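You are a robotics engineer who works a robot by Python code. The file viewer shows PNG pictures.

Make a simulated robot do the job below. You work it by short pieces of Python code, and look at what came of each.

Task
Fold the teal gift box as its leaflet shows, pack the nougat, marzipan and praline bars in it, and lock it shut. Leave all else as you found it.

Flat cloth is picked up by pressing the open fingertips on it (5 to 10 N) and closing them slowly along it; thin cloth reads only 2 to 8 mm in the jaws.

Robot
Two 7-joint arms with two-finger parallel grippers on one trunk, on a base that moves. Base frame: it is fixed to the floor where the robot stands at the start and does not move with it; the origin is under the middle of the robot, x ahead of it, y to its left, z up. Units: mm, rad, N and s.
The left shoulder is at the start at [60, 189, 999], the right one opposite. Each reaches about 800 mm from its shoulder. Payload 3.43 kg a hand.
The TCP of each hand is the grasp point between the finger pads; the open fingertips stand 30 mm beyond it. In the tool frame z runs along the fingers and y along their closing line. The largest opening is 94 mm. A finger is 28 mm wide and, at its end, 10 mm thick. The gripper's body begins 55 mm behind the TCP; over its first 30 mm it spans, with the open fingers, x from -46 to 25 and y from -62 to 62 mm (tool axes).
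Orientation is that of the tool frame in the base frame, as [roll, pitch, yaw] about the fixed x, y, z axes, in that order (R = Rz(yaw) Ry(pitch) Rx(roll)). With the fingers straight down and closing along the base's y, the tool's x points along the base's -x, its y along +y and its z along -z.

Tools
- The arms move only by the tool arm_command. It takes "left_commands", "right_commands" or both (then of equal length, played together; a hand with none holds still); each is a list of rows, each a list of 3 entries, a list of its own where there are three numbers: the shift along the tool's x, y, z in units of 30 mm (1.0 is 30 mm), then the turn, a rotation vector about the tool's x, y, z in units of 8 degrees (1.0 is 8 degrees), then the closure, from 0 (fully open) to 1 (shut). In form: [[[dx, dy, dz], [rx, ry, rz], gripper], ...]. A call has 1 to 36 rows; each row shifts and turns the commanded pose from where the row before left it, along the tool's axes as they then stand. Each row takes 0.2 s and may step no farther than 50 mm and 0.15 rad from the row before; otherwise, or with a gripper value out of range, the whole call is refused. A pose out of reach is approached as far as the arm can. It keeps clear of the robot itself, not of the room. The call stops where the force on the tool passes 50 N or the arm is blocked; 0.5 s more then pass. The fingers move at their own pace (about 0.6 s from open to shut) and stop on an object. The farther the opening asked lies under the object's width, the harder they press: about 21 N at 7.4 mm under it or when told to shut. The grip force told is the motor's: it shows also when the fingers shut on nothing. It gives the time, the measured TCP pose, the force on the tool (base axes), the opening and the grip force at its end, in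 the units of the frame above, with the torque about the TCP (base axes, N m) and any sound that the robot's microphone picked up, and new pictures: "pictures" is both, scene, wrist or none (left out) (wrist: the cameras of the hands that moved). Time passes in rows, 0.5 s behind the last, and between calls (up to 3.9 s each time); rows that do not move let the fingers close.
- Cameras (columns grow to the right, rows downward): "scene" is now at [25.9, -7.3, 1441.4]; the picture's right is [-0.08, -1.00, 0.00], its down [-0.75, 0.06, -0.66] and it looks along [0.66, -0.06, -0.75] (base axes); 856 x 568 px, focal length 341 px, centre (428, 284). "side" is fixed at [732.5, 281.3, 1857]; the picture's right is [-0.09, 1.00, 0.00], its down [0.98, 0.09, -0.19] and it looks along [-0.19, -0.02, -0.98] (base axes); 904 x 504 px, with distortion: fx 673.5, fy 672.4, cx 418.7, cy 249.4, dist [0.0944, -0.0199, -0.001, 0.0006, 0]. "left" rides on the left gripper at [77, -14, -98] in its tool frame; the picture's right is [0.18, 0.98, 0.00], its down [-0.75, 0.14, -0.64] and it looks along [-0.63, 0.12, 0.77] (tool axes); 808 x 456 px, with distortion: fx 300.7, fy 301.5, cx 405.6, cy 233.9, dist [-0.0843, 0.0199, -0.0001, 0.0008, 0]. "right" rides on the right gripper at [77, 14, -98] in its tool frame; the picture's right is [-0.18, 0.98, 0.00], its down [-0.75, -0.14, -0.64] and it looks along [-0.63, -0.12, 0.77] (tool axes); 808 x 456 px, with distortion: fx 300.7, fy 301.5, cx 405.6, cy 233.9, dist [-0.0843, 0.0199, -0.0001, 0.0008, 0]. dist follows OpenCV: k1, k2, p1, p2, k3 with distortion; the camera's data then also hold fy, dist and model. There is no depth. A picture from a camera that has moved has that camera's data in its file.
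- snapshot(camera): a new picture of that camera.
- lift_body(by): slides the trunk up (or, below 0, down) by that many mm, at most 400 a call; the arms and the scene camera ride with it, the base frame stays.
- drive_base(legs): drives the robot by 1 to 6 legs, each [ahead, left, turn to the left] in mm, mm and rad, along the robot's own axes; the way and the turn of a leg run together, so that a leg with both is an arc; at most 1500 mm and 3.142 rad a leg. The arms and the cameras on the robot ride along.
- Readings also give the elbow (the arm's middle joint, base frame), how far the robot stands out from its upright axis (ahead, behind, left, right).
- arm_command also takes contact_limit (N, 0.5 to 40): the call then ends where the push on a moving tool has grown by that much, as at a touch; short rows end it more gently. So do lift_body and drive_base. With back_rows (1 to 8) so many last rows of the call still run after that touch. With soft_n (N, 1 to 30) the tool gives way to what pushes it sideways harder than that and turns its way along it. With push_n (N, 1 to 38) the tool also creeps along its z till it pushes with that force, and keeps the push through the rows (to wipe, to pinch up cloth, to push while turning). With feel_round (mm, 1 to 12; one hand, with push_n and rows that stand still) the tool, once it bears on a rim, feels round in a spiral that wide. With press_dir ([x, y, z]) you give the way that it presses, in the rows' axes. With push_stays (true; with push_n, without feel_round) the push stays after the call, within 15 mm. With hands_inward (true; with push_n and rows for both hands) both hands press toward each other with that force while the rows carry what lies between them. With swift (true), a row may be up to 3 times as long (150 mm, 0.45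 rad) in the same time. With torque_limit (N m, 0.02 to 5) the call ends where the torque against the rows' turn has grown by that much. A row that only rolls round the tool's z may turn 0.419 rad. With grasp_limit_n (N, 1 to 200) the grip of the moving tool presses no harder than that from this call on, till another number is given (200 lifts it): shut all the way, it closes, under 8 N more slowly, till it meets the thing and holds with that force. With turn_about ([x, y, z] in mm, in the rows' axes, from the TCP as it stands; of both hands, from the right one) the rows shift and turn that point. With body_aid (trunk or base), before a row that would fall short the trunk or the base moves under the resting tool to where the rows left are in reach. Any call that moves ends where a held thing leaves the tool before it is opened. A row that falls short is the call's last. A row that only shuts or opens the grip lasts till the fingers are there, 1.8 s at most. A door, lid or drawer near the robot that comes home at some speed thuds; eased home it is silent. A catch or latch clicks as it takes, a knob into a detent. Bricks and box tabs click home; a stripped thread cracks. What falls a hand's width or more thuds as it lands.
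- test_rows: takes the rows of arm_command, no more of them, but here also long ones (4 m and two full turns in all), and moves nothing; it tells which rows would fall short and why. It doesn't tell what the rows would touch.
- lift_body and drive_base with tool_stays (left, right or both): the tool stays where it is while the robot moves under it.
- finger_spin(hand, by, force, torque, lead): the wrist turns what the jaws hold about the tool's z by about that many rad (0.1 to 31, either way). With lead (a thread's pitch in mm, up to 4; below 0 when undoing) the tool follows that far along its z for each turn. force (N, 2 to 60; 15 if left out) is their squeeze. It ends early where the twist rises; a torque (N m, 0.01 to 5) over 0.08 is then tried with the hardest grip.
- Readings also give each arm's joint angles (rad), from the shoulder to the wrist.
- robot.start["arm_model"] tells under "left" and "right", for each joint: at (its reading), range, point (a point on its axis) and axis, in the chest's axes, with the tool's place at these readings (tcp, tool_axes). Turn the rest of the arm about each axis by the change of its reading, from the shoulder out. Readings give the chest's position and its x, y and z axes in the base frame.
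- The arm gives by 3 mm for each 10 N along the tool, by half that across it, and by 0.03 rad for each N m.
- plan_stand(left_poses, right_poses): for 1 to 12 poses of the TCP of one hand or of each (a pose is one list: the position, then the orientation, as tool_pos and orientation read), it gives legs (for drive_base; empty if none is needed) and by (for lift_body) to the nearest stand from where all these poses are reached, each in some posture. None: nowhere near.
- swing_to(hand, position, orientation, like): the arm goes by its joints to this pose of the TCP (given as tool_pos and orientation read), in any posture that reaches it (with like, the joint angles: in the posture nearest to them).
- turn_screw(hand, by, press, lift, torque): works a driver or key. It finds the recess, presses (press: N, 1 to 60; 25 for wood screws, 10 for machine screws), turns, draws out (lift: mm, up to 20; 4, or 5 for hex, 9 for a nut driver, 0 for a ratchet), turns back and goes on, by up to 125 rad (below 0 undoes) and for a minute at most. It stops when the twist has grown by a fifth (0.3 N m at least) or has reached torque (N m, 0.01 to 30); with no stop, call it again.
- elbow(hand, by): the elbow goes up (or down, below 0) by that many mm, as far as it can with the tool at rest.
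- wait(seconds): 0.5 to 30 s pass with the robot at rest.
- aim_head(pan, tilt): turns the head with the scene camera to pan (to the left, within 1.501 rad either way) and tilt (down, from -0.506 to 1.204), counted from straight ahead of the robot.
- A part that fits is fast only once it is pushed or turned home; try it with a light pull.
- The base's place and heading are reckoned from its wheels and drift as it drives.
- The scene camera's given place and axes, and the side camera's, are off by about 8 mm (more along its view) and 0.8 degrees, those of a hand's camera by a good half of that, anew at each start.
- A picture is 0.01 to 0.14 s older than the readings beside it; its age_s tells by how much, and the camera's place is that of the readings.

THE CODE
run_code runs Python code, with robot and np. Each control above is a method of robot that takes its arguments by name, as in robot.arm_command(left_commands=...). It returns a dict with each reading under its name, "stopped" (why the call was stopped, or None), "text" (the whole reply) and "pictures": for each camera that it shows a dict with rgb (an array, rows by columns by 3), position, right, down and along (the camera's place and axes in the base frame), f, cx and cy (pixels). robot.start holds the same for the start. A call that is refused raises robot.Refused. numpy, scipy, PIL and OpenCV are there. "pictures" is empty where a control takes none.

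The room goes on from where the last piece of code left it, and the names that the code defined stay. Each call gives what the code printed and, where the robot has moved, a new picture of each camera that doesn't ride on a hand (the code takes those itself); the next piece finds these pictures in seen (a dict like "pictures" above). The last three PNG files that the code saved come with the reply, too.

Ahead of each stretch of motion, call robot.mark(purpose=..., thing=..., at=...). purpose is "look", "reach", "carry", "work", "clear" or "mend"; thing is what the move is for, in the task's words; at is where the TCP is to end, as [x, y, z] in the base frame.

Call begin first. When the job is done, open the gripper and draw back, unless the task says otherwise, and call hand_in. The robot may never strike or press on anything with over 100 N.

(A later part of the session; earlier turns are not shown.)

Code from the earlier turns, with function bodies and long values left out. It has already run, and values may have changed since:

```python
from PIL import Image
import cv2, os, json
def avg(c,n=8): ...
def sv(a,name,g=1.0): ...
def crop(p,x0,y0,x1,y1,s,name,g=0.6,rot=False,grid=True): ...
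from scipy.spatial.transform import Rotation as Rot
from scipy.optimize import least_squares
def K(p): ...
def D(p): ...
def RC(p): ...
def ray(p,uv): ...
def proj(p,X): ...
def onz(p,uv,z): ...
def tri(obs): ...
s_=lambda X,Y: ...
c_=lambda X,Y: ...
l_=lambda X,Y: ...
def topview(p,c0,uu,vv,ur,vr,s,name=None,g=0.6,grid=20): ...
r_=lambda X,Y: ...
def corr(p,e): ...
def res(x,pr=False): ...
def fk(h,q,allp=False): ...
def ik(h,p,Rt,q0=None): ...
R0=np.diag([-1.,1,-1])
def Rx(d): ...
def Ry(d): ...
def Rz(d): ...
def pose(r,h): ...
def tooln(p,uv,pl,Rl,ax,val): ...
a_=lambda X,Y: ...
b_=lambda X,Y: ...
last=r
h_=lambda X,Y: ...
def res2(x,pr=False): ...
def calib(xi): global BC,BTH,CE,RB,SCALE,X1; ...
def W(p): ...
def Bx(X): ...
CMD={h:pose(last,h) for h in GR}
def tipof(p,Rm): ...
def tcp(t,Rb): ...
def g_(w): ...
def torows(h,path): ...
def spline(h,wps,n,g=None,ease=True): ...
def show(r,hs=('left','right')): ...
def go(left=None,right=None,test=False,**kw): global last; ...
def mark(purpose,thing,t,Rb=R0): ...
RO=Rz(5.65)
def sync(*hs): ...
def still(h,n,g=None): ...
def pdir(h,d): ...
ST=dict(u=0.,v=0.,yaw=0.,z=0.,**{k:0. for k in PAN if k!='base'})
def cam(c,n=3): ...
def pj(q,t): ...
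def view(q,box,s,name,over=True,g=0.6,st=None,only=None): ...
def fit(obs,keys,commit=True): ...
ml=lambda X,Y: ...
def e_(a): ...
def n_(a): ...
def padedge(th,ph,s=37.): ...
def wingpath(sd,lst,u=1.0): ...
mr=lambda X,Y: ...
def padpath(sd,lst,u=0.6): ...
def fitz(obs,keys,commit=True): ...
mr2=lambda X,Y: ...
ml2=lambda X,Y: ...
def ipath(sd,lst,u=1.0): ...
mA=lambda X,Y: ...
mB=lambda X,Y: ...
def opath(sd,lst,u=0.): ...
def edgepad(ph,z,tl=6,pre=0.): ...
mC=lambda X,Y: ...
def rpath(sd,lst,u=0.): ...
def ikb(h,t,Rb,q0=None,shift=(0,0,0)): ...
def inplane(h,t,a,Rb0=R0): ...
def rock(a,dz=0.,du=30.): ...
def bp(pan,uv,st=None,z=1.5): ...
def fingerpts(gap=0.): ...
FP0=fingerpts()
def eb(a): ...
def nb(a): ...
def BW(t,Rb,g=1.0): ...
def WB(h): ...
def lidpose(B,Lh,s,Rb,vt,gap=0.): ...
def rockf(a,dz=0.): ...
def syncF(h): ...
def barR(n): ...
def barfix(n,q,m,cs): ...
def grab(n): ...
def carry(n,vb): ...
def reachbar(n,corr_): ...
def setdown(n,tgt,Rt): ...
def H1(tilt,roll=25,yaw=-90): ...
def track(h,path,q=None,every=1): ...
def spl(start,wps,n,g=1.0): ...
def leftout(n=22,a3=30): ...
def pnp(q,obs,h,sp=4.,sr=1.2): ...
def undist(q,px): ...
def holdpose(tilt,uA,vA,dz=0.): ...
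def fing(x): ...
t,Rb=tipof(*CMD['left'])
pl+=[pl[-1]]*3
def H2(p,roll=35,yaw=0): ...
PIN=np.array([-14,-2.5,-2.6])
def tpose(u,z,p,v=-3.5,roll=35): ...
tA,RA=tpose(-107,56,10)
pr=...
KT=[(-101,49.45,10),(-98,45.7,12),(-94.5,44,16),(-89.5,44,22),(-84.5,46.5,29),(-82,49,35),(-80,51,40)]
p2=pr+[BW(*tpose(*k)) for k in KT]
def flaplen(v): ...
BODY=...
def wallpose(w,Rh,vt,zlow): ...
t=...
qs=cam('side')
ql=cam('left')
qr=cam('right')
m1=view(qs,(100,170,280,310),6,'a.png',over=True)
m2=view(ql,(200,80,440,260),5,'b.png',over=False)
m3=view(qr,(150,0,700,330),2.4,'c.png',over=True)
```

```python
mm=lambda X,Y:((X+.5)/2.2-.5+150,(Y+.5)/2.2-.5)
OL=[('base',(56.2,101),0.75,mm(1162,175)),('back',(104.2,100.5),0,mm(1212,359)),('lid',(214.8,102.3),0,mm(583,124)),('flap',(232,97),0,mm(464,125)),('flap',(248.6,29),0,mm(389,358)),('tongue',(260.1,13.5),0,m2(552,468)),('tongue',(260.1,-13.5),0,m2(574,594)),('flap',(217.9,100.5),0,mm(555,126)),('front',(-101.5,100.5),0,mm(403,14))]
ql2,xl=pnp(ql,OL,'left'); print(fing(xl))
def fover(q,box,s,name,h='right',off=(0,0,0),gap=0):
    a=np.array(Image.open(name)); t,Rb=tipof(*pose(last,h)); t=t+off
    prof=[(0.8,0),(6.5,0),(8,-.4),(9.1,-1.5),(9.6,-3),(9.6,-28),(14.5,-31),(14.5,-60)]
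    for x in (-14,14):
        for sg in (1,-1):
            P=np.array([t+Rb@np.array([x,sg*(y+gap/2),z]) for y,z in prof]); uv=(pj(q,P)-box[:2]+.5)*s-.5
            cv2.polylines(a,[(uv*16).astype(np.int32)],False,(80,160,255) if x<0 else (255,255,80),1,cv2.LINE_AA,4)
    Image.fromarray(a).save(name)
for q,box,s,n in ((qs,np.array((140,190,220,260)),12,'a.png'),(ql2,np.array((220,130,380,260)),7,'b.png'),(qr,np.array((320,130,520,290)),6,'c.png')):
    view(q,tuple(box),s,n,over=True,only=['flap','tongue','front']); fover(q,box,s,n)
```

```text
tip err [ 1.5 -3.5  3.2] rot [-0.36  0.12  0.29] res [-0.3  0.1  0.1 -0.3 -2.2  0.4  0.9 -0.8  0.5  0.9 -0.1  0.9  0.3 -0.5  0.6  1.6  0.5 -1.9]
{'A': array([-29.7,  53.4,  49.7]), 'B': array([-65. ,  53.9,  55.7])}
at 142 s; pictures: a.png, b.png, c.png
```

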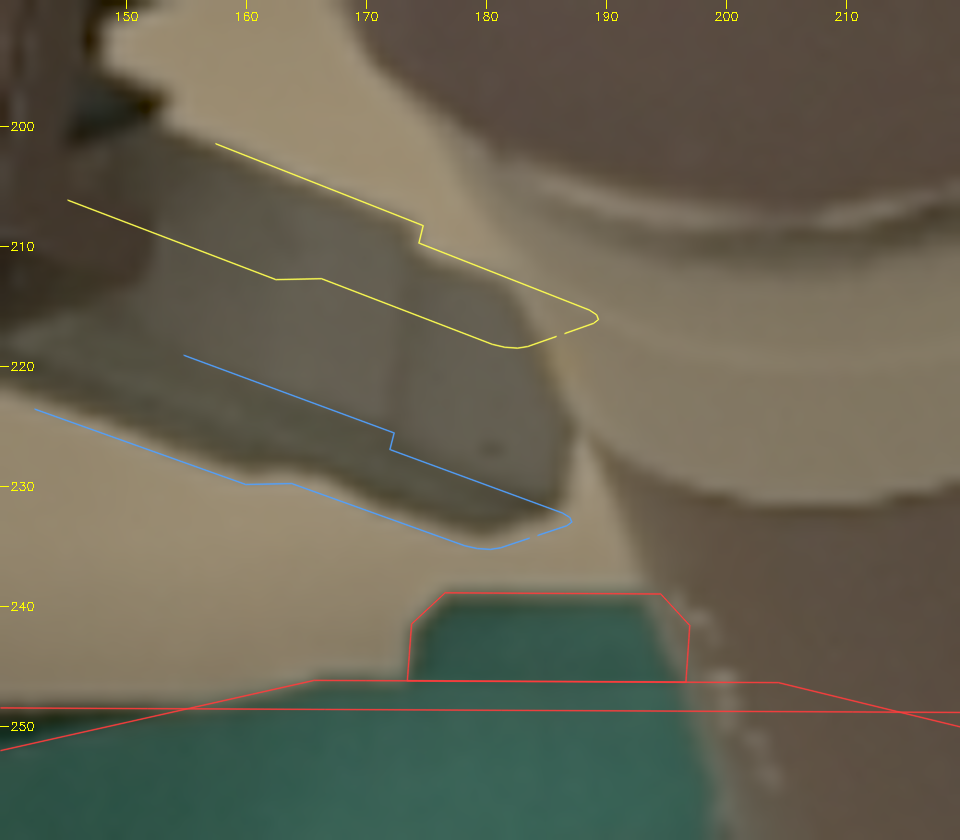

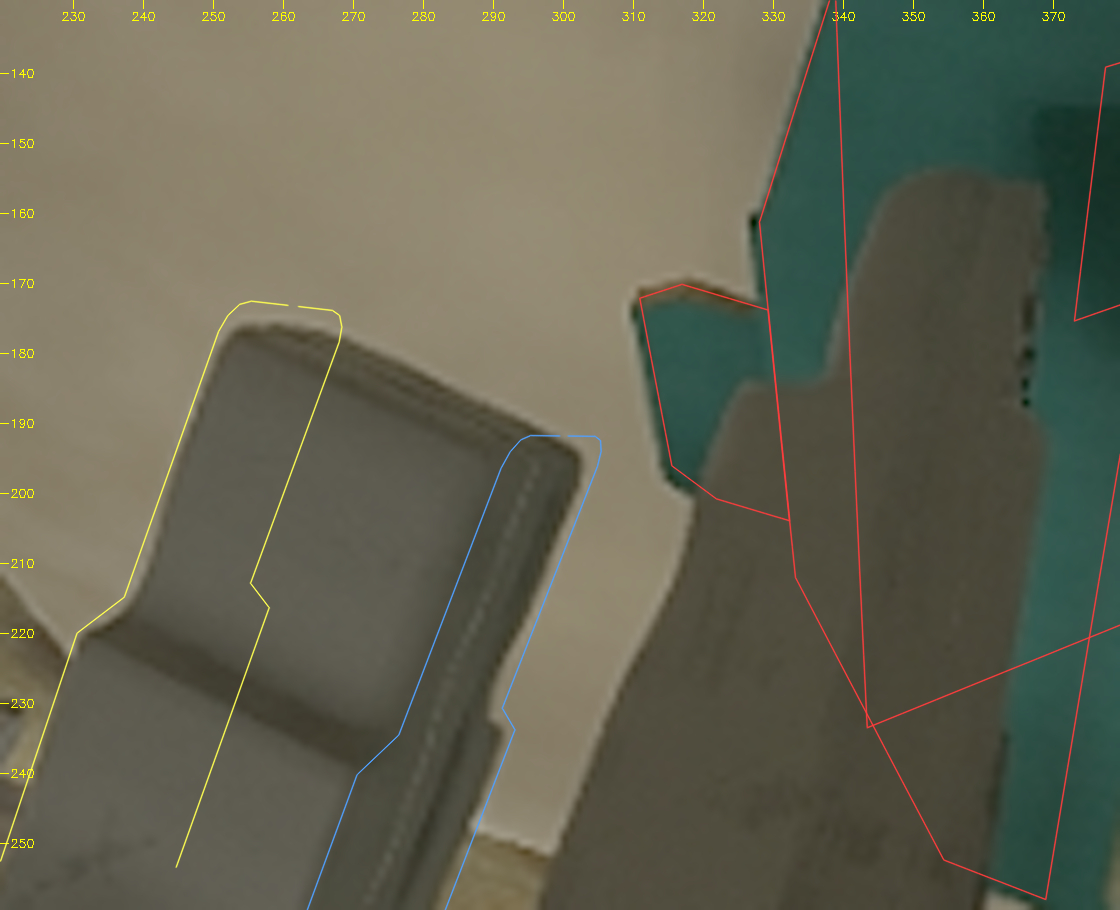

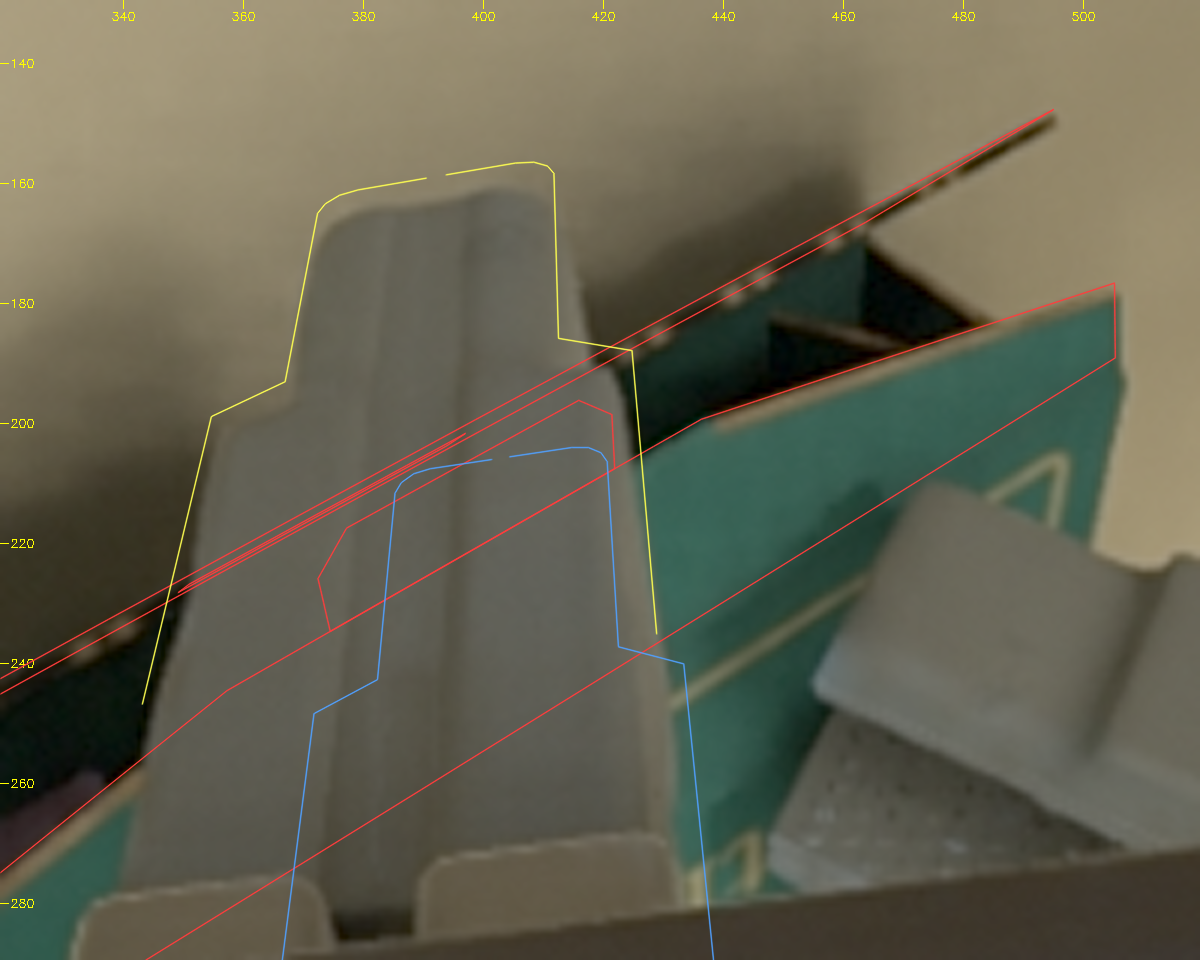

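```python
KT=[(-103.5,51.3,10),(-100,47,10),(-97,43.8,12),(-93.5,42.5,16),(-88.5,42.5,22)]
pr=spline('right',[BW(*tpose(*k,v=-2))[:2] for k in KT],12)
mark('work','tongue of the teal gift box',pr[-1][0],pr[-1][1])
r=go(right=pr,contact_limit=6)
def look3(fl=None,to=None):
    global qs,ql,qr,ql2,m1,m2,m3
    qs=cam('side'); ql=cam('left'); qr=cam('right'); ql2=dict(ql2); ql2['rgb']=ql['rgb']
    if fl is not None: ST.update(flap=fl,tongue=to)
    ms=[]
    for q,box,s,n in ((qs,np.array((110,190,230,290)),9,'a.png'),(ql2,np.array((240,30,440,230)),5,'b.png'),(qr,np.array((220,100,560,320)),3.6,'c.png')):
        ms.append(view(q,tuple(box),s,n,over=True,only=['flap','tongue','front']))
    m1,m2,m3=ms
look3(-10,100); print(WB('right')[0])
```

```text
t 145.2 stopped: stopped in row 11 (right hand): the force on the tool changed by as much as was asked; the commanded pose now lies on the row's line, as far along as the tool got
left tip [-17.62  46.71  59.26] cmd [-19.77  46.82  58.07] rpy [-10.12 -24.64 -86.24] F [ 1.57 -0.36 12.3 ] T [-0.02 -0.3   0.02] w 33.4 0.4
right tip [-80.38   4.93  38.79] cmd [-80.38   4.93  38.79] rpy [ 34.7  -19.77   0.17] F [-0.18  0.22 -0.1 ] T [0.01 0.03 0.01] w 0.1 16.2
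  | right joints allow a turn about the tool's z of: [2.269, -4.189]
  | stopped in row 11 (right hand): the force on the tool changed by as much as was asked; the commanded pose now lies on the row's line, as far along as the tool got
[-106.15   -0.24   38.79]
at 145 s; pictures: scene, side, a.png, b.png, c.png
```

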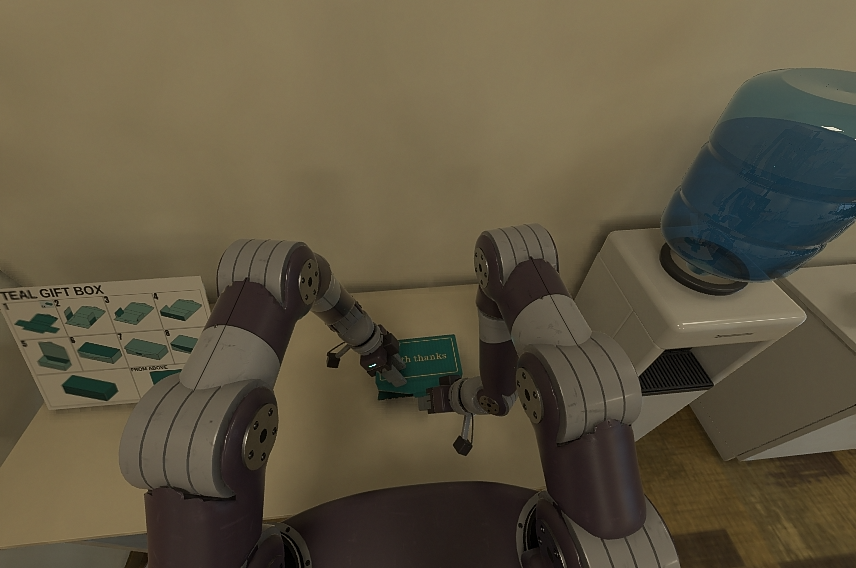

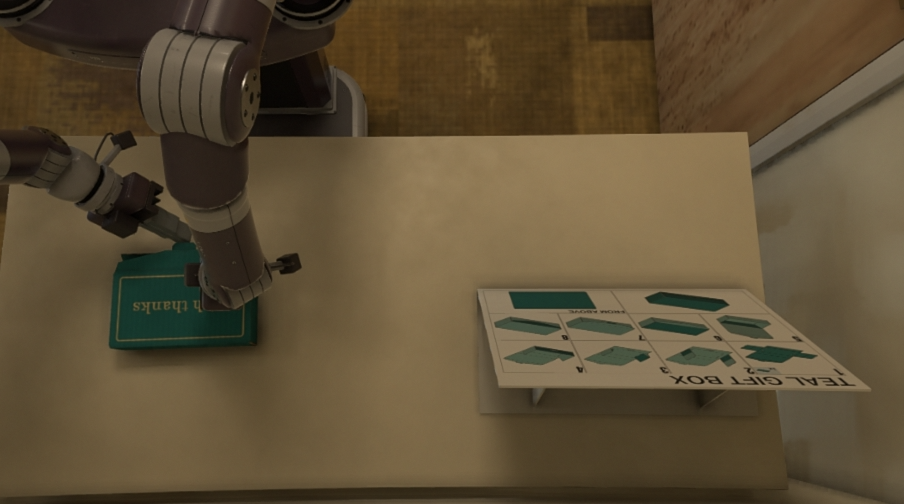

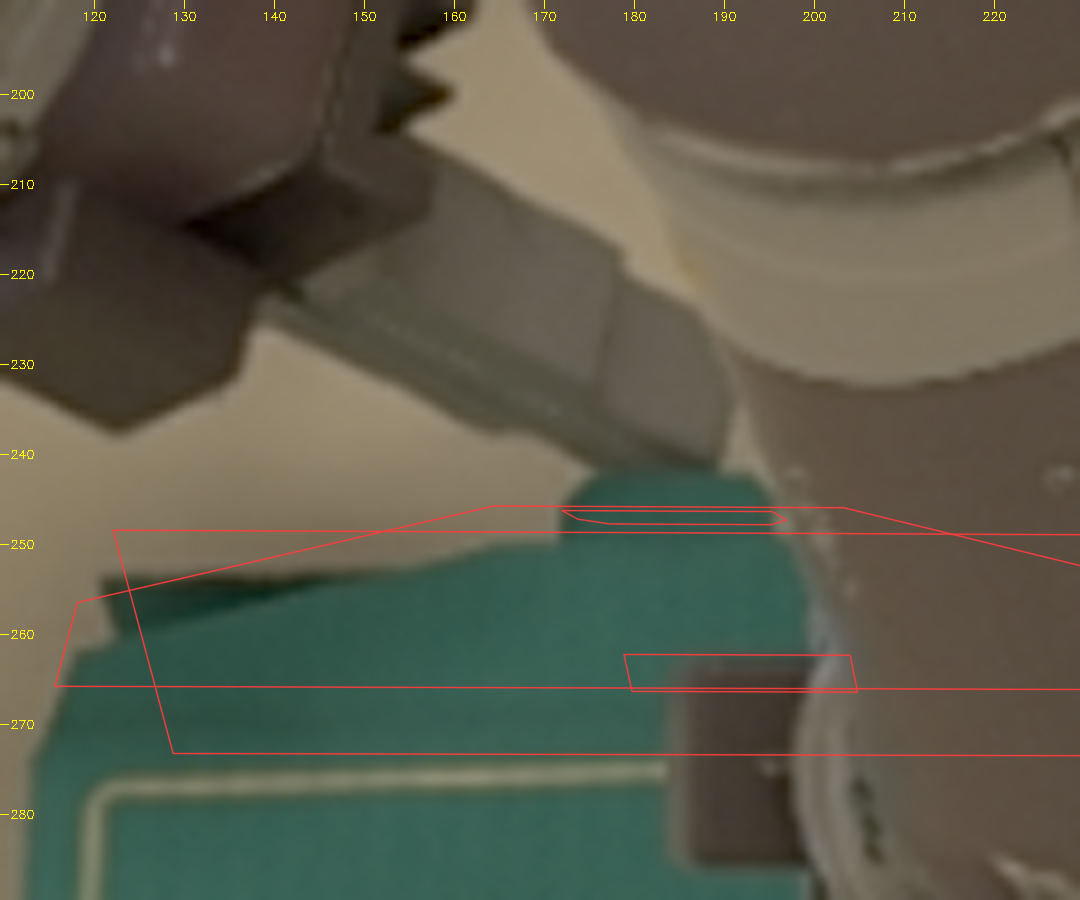

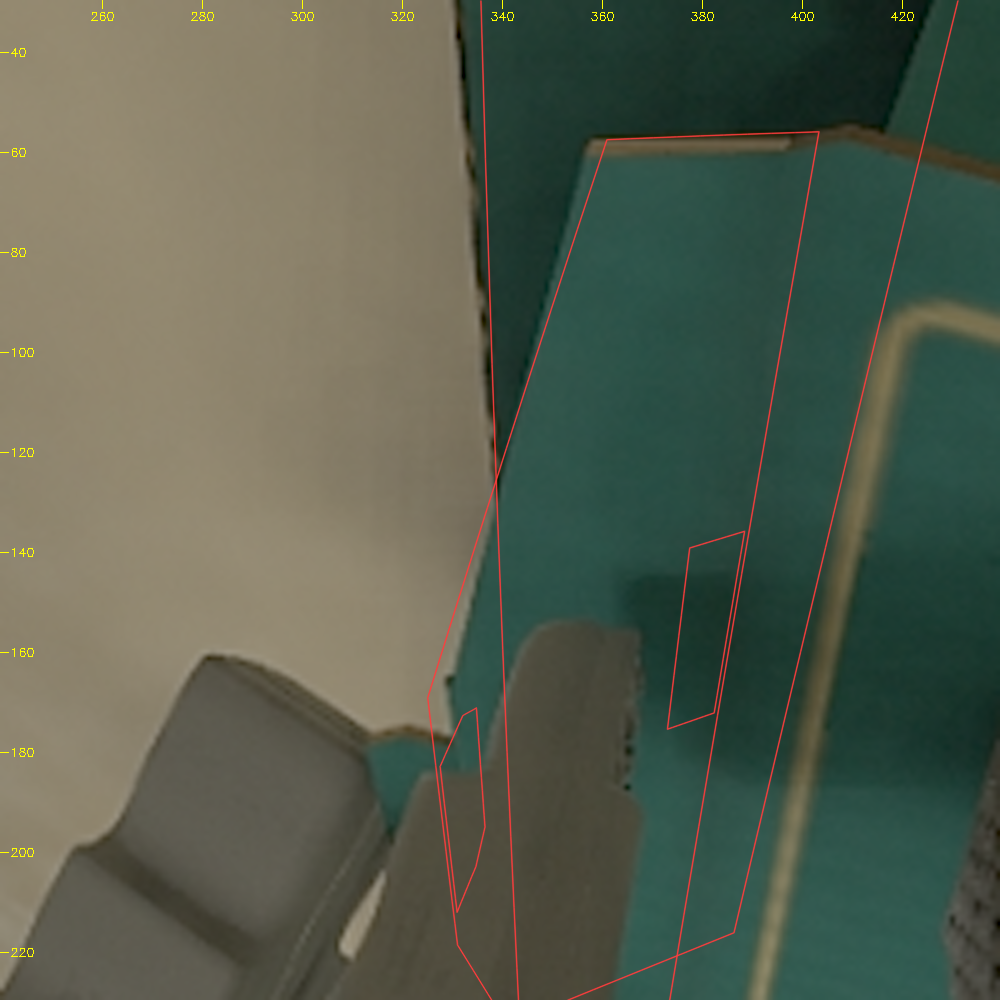

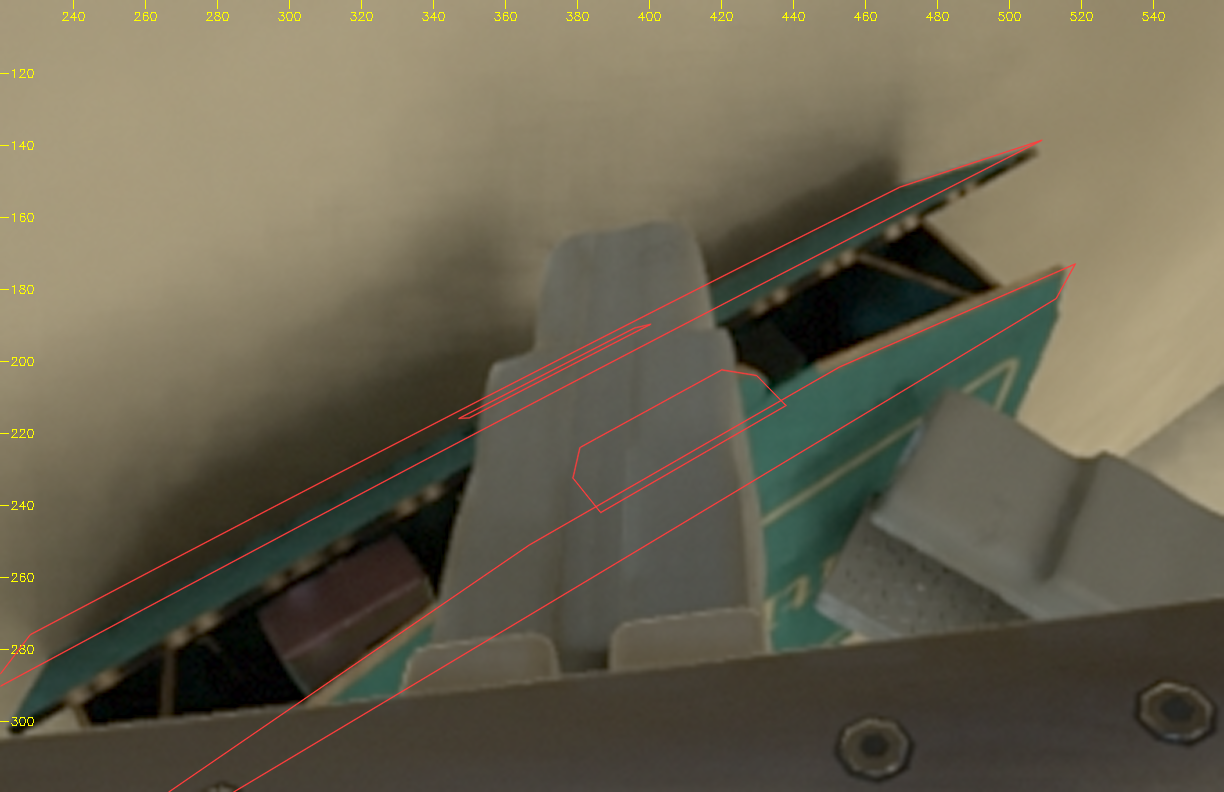

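```python
ST.update(flap=0,tongue=0)
m1=view(qs,(80,220,280,370),6,'a.png',over=False)
m2=view(ql,(150,0,750,330),2.2,'b.png',over=False)
m3=view(qr,(180,80,620,340),3,'c.png',over=False)
```

```text
at 145 s; pictures: a.png, b.png, c.png
```

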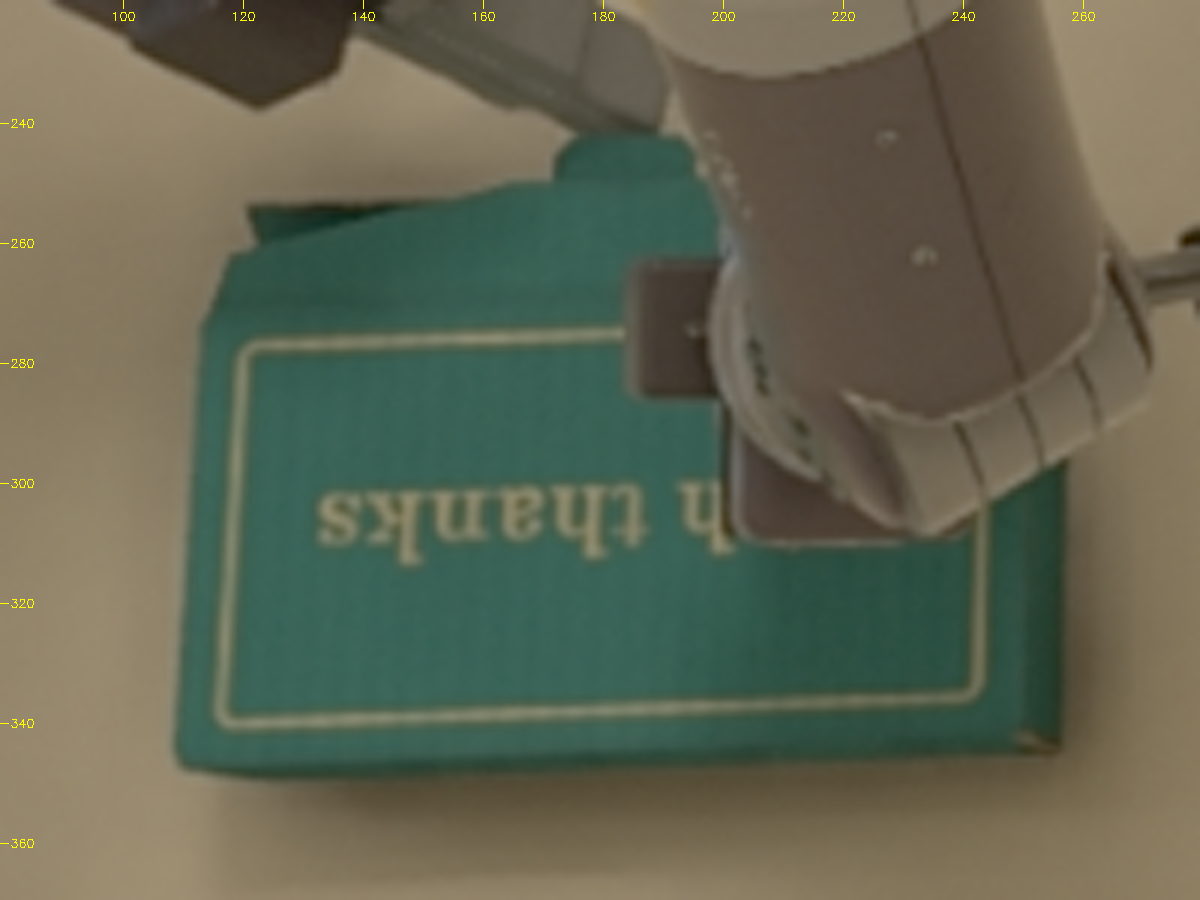

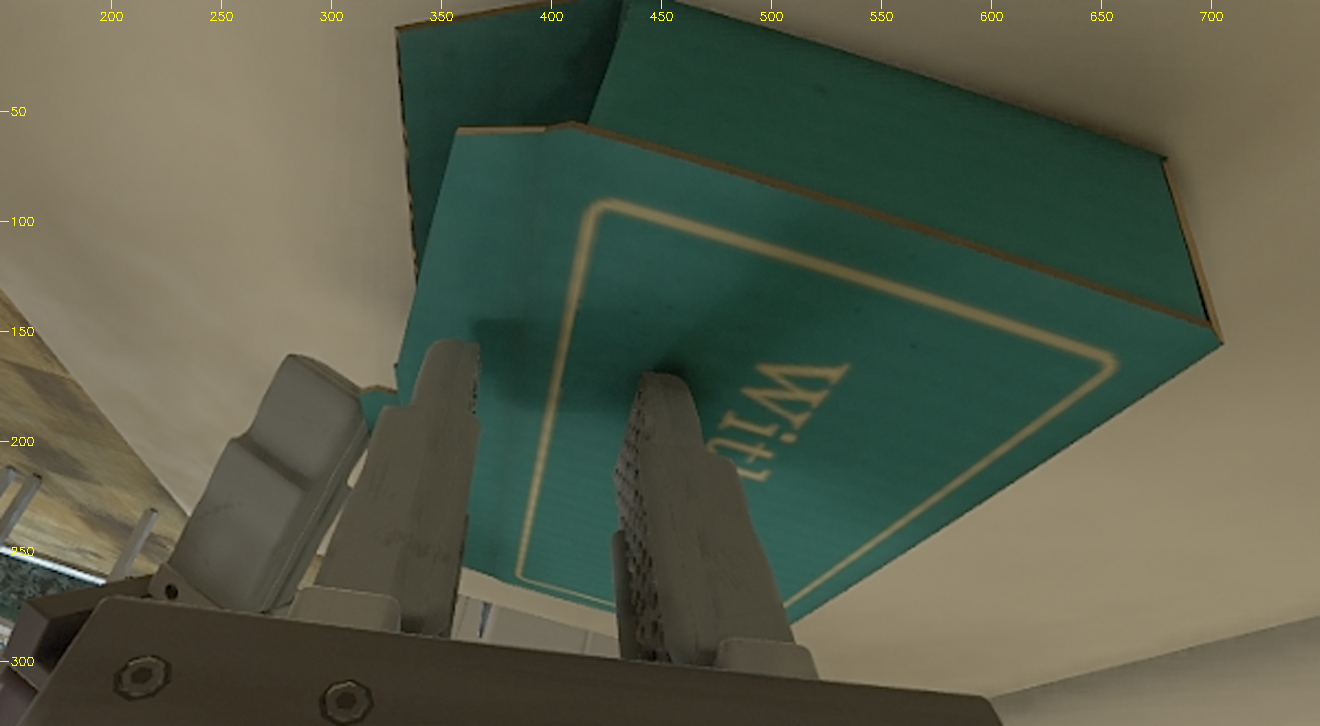

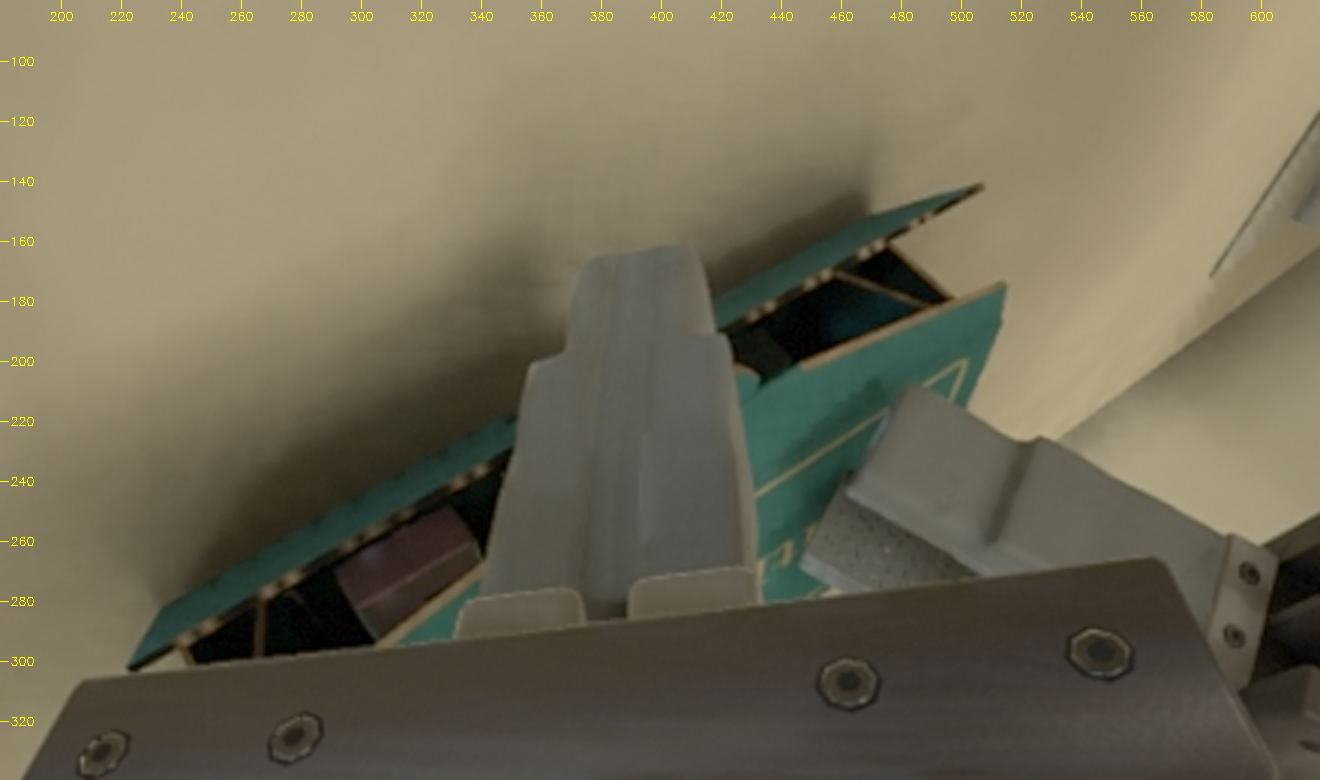

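```python
def camx(q,h,x):
    t,Rb=tipof(*pose(last,h)); Rd=RO@Rot.from_rotvec(np.radians(x[3:])).as_matrix()@RO.T; q2=dict(q); c=W(t)
    q2['position']=c+RO@x[:3]+Rd@(q['position']-c)
    for k in ('right','down','along'): q2[k]=Rd@q[k]
    return q2
XL0=np.array([1.5,-3.5,2.,-.4,0,.3]); XR0=np.zeros(6)
def joint(os_,ol,orr,keys,shut=True,sp=2.,sr=0.6):
    global ql2,qr2,xl,xr
    n=len(keys)
    def stx(x):
        st=dict(ST); st.update(zip(keys,x[:n]))
        if shut: st['lid']=180-st['back']
        return st
    def f(x):
        st=stx(x); out=[]
        for q,ob,w in ((qs,os_,0.4),(camx(ql,'left',x[n:n+6]),ol,0.9),(camx(qr,'right',x[n+6:]),orr,0.9)):
            out+=[(pj(q,bp(pan,uv,st,z))[0]-px)/w for pan,uv,z,px in ob]
        sg=np.array([sp]*3+[sr]*3)
        return np.concatenate(out+[(x[n:n+6]-XL0)/sg,(x[n+6:]-XR0)/sg])
    s=least_squares(f,np.r_[[ST[k] for k in keys],XL0,XR0]); ST.update(stx(s.x)); xl,xr=s.x[n:n+6],s.x[n+6:]
    sd=np.sqrt(np.diag(np.linalg.pinv(s.jac.T@s.jac)))
    ql2,qr2=camx(ql,'left',xl),camx(qr,'right',xr)
    print({k:(round(float(ST[k]),1),round(float(e),1)) for k,e in zip(keys,sd)},'xl',xl.round(1),'xr',xr.round(1),'res',s.fun[:-12].round(1)); print(fing(xl))
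joint([('front',(-101.5,-100.5),0.75,m1(246,207)),('flap',(232,-97),0,m1(229,255)),('tongue',(260.1,-13.5),0,m1(578,135)),('tongue',(260.1,13.5),0,m1(683,135)),('lid',(104.2,-100.5),0,m1(180,768)),('base',(56.2,100.5),0,m1(1060,753)),('base',(56.2,-100.5),0,m1(268,780))],
[('base',(56.2,101),0.75,m2(1168,157)),('back',(104.2,100.5),0,m2(1224,343)),('lid',(214.8,102.3),0,m2(572,128)),('flap',(232,97),0,m2(455,135)),('flap',(248.6,29),0,m2(394,369)),('tongue',(260.1,13.5),0,m2(359,393)),('flap',(217.9,100.5),0,m2(546,132)),('front',(-101.5,100.5),0,m2(394,27))],
[('front',(-101.5,100.5),0.75,m3(984,186)),('front',(-101.5,-100.5),0.75,m3(127,669)),('front',(-55.5,-100.5),0,m3(163,607)),('flap',(232,97),0.75,m3(1005,285)),('flap',(248.6,29),0.75,m3(803,367)),('tongue',(256,17.4),0.75,m3(757,375))],
['u','v','yaw','back','front','flap','tongue'])
for q,box,s,n in ((qs,np.array((80,220,280,370)),6,'a.png'),(ql2,np.array((220,130,380,260)),7,'b.png'),(qr2,np.array((320,130,520,290)),6,'c.png')):
    view(q,tuple(box),s,n,over=True,only=['flap','tongue','front','back']); fover(q,box,s,n)
```

```text
{'u': (30.9, 0.3), 'v': (6.2, 0.2), 'yaw': (1.3, 0.1), 'back': (90.3, 0.4), 'front': (44.0, 0.6), 'flap': (-1.0, 1.1), 'tongue': (3.5, 3.8)} xl [ 3.3 -3.6  1.3 -0.5 -0.1  0. ] xr [ 0.1  0.3 -0.7  0.3  0.3 -0. ] res [ 1.2 -0.7 -0.2 -0.2 -1.7  1.  -0.3 -0.1  0.3 -0.3  0.3  0.1  0.4  0.  -0.3 -0.2  0.3 -0.2 -1.9  0.6  1.1 -1.1 -0.1  0.6 -0.2 -0.1  0.5  1.3  0.7 -1.  -0.2
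  0.3  0.9  0.3 -0.9 -0.5  1.  -0.3 -0.8  1.1 -0.1 -1.1]
{'A': array([-29.2,  52. ,  49.2]), 'B': array([-64.5,  53.6,  54.7])}
at 145 s; pictures: a.png, b.png, c.png
```

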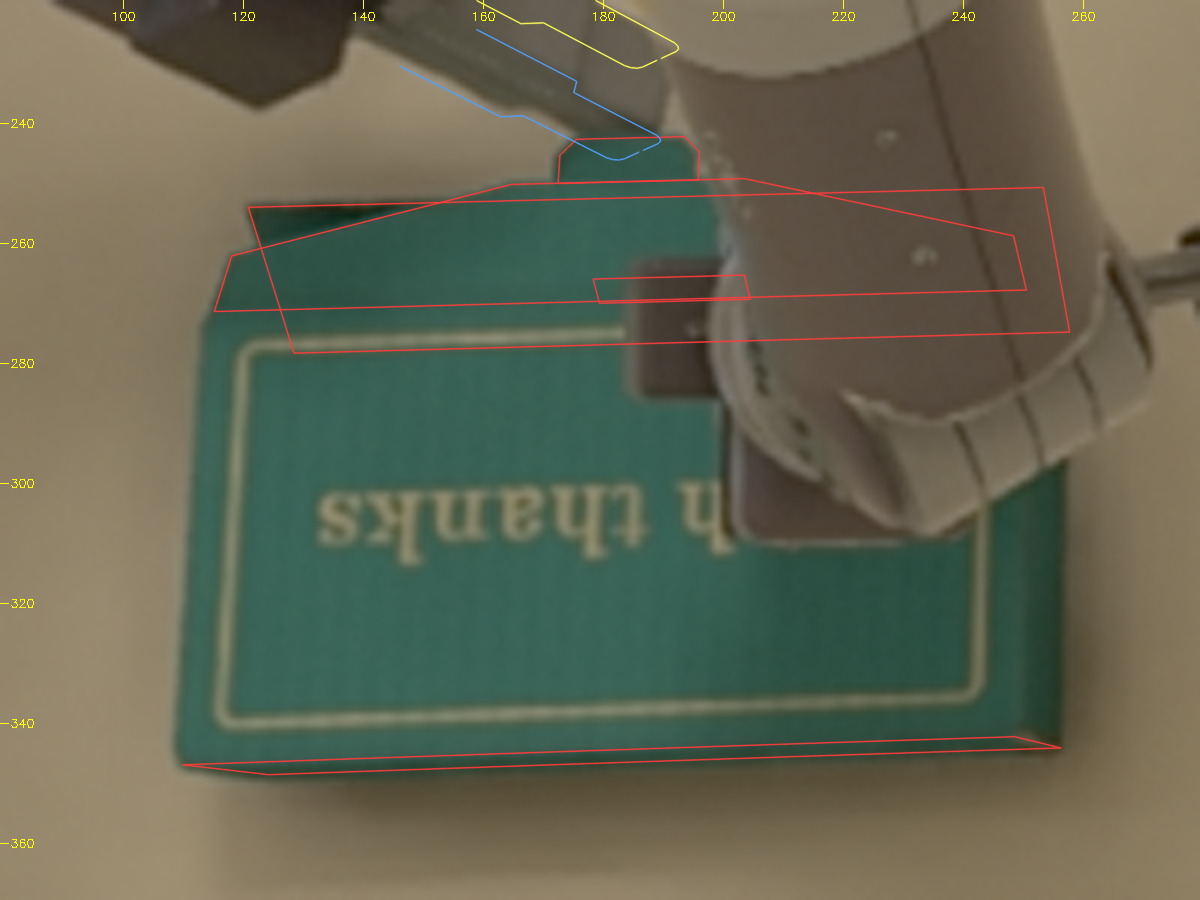

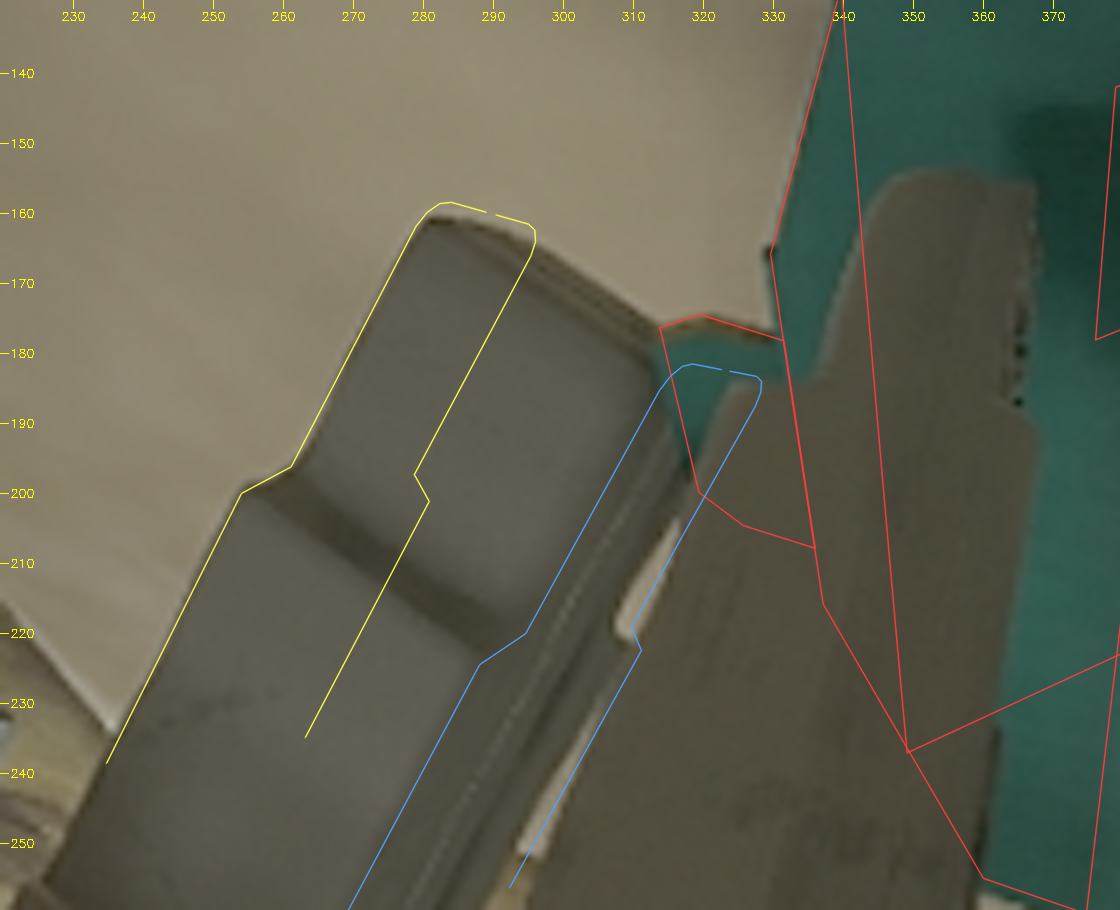

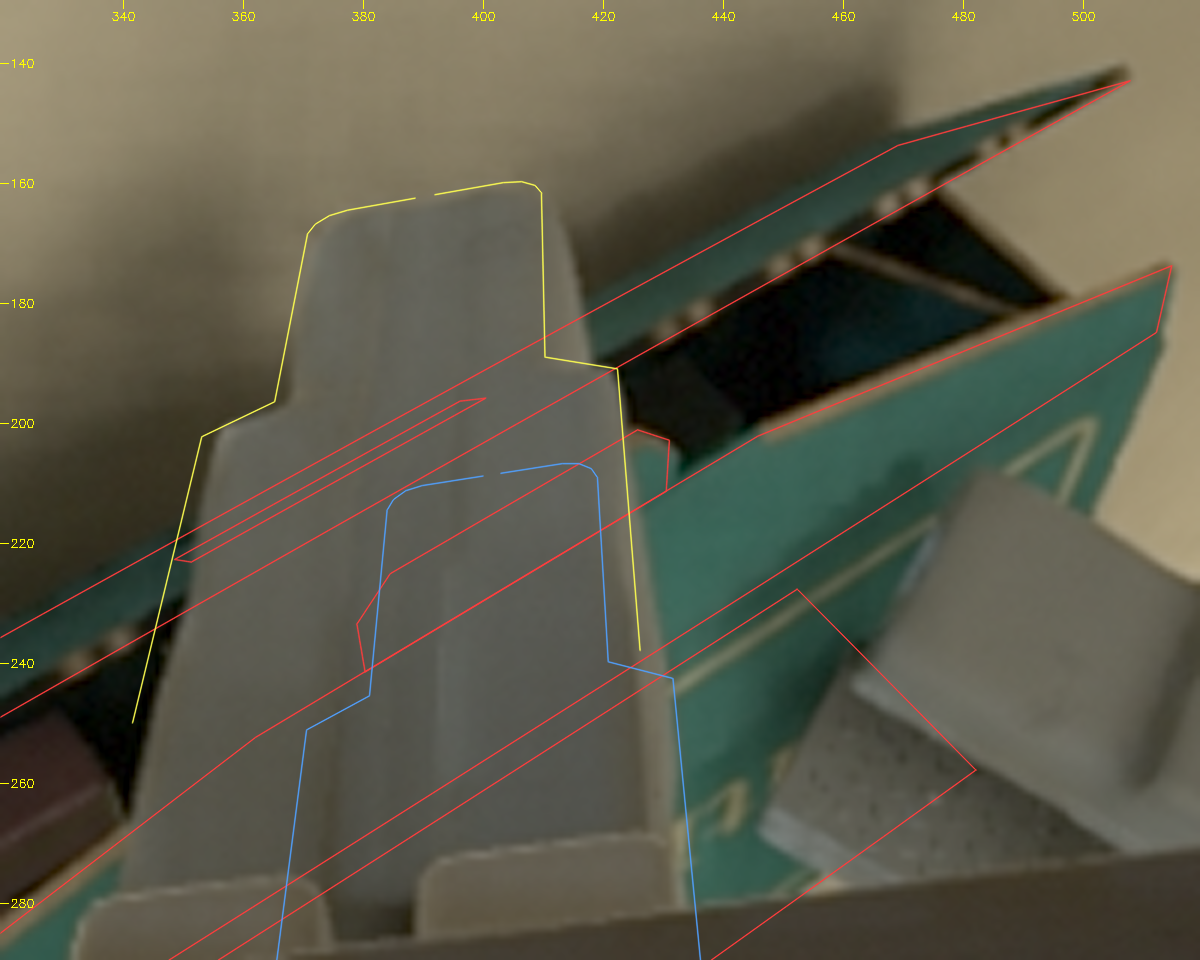

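```python
def cpose(c,p,v=3.,roll=35):
    o=Ry(-p)@np.array([10.3,0,-1.5]); return np.array([c[0]-o[0],v,c[1]-o[2]]),H2(p,roll)
def carc(th,F,d=8.):
    a=np.radians(th); f=np.radians(F); hg=np.array([-58.4-30.7*np.cos(f),49.45-30.7*np.sin(f)])
    return hg+d*np.array([-np.cos(a),-np.sin(a)])+3.25*np.array([-np.sin(a),np.cos(a)])
t,Rb=WB('right'); print('corner centre now',t+Ry(-20)@np.array([10.3,0,-1.5]))
wp=[cpose((-104.5,47),20,-1),cpose((-104,54),20,1),cpose((-99,56.5),20,3),cpose(carc(0,0,8.5),20),cpose(carc(20,8,8.5),20),cpose(carc(50,9,8.3),20)]
pr=spline('right',[BW(*w)[:2] for w in wp],13)
print(np.array([p[0] for p in pr]).round(1))
p2=pr+[BW(*cpose(carc(th,F),p)) for th,F,p in [(80,6,25),(100,2,32),(120,-2,39),(130,-4,45),(140,-6,50),(145,-6,55)]]
track('right',p2[12:]); go(right=p2,test=True)
```

```text
corner centre now [-101.1     1.18   40.9 ]
[[-81.6   4.   40.2]
 [-82.9   3.1  42. ]
 [-83.7   2.7  44.4]
 [-83.7   3.1  47.5]
 [-83.4   4.2  50.9]
 [-81.9   5.6  53.1]
 [-78.4   6.8  54.4]
 [-77.    6.8  51.4]
 [-77.    6.8  48. ]
 [-77.2   6.8  44.9]
 [-77.1   6.8  42.1]
 [-76.5   6.8  39.9]
 [-75.9   6.8  38.3]]
0 [-76.   7.  38.] [ -7.  49.  22. 126. -44. -51.  39.] 0.0
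1 [-73.   7.  36.] [ -7.  50.  25. 125. -39. -57.  32.] 0.0
2 [-70.   7.  36.] [ -8.  51.  29. 125. -34. -65.  23.] 0.0
3 [-66.   7.  37.] [ -9.  53.  32. 123. -31. -74.  17.] 0.0
4 [-64.   7.  37.] [ -9.  55.  35. 121. -29. -82.  12.] 0.0
5 [-62.   7.  38.] [-10.  57.  37. 119. -28. -88.   8.] 0.0
6 [-61.   7.  38.] [-10.  60.  39. 117. -27. -94.   4.] 0.0
every row is in reach
at 145 s; pictures: scene, side
```

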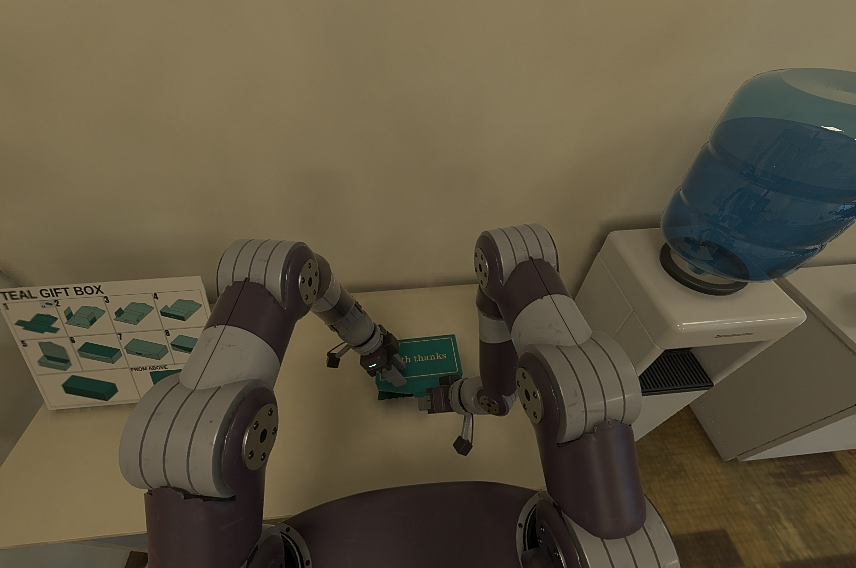

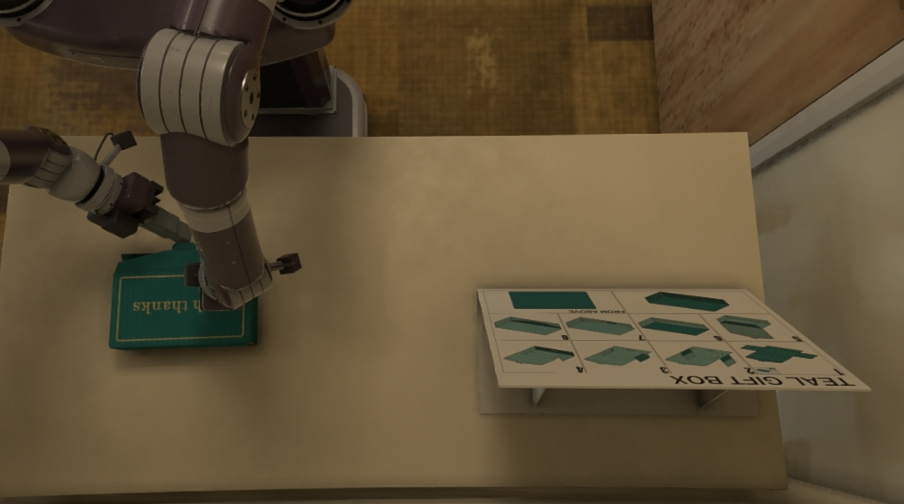

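```python
wp=[cpose((-104.8,47),20,0),cpose((-104,54),20,1.5),cpose((-99.5,56.5),20,3),cpose(carc(0,0,8.5),20),cpose(carc(30,8,8.2),20)]
pr=spline('right',[BW(*w)[:2] for w in wp],10)
mark('mend','tongue of the teal gift box',pr[-1][0],pr[-1][1])
r=go(right=pr,contact_limit=6)
def look3(fl=None,to=None,over=True):
    global qs,ql,qr,ql2,qr2,m1,m2,m3
    qs=cam('side'); ql=cam('left'); qr=cam('right'); ql2=camx(ql,'left',xl); qr2=camx(qr,'right',xr)
    if fl is not None: ST.update(flap=fl,tongue=to)
    ms=[]
    for q,box,s,n in ((qs,np.array((110,190,230,290)),9,'a.png'),(ql2,np.array((240,30,440,230)),5,'b.png'),(qr2,np.array((220,100,560,320)),3.6,'c.png')):
        ms.append(view(q,tuple(box),s,n,over=over,only=['flap','tongue','front']))
    m1,m2,m3=ms
look3(8,22); print(WB('right')[0]+Ry(-20)@np.array([10.3,0,-1.5]))
```

```text
t 147.2 stopped: stopped in row 7 (right hand): the force on the tool changed by as much as was asked; the commanded pose now lies on the row's line, as far along as the tool got
left tip [-17.61  46.81  59.36] cmd [-19.77  46.82  58.07] rpy [-10.12 -24.64 -86.24] F [ 3.26 -0.52 12.2 ] T [ 0.02 -0.32  0.  ] w 33.5 0.9
right tip [-81.2    3.87  52.76] cmd [-81.2    3.87  52.76] rpy [ 34.87 -19.94   0.97] F [-1.79 -0.83 -0.3 ] T [-0.02  0.04  0.02] w 0.1 16.6
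  | right joints allow a turn about the tool's z of: [2.269, -4.189]
  | stopped in row 7 (right hand): the force on the tool changed by as much as was asked; the commanded pose now lies on the row's line, as far along as the tool got
[-101.94    0.14   54.88]
at 147 s; pictures: scene, side, a.png, b.png, c.png
```

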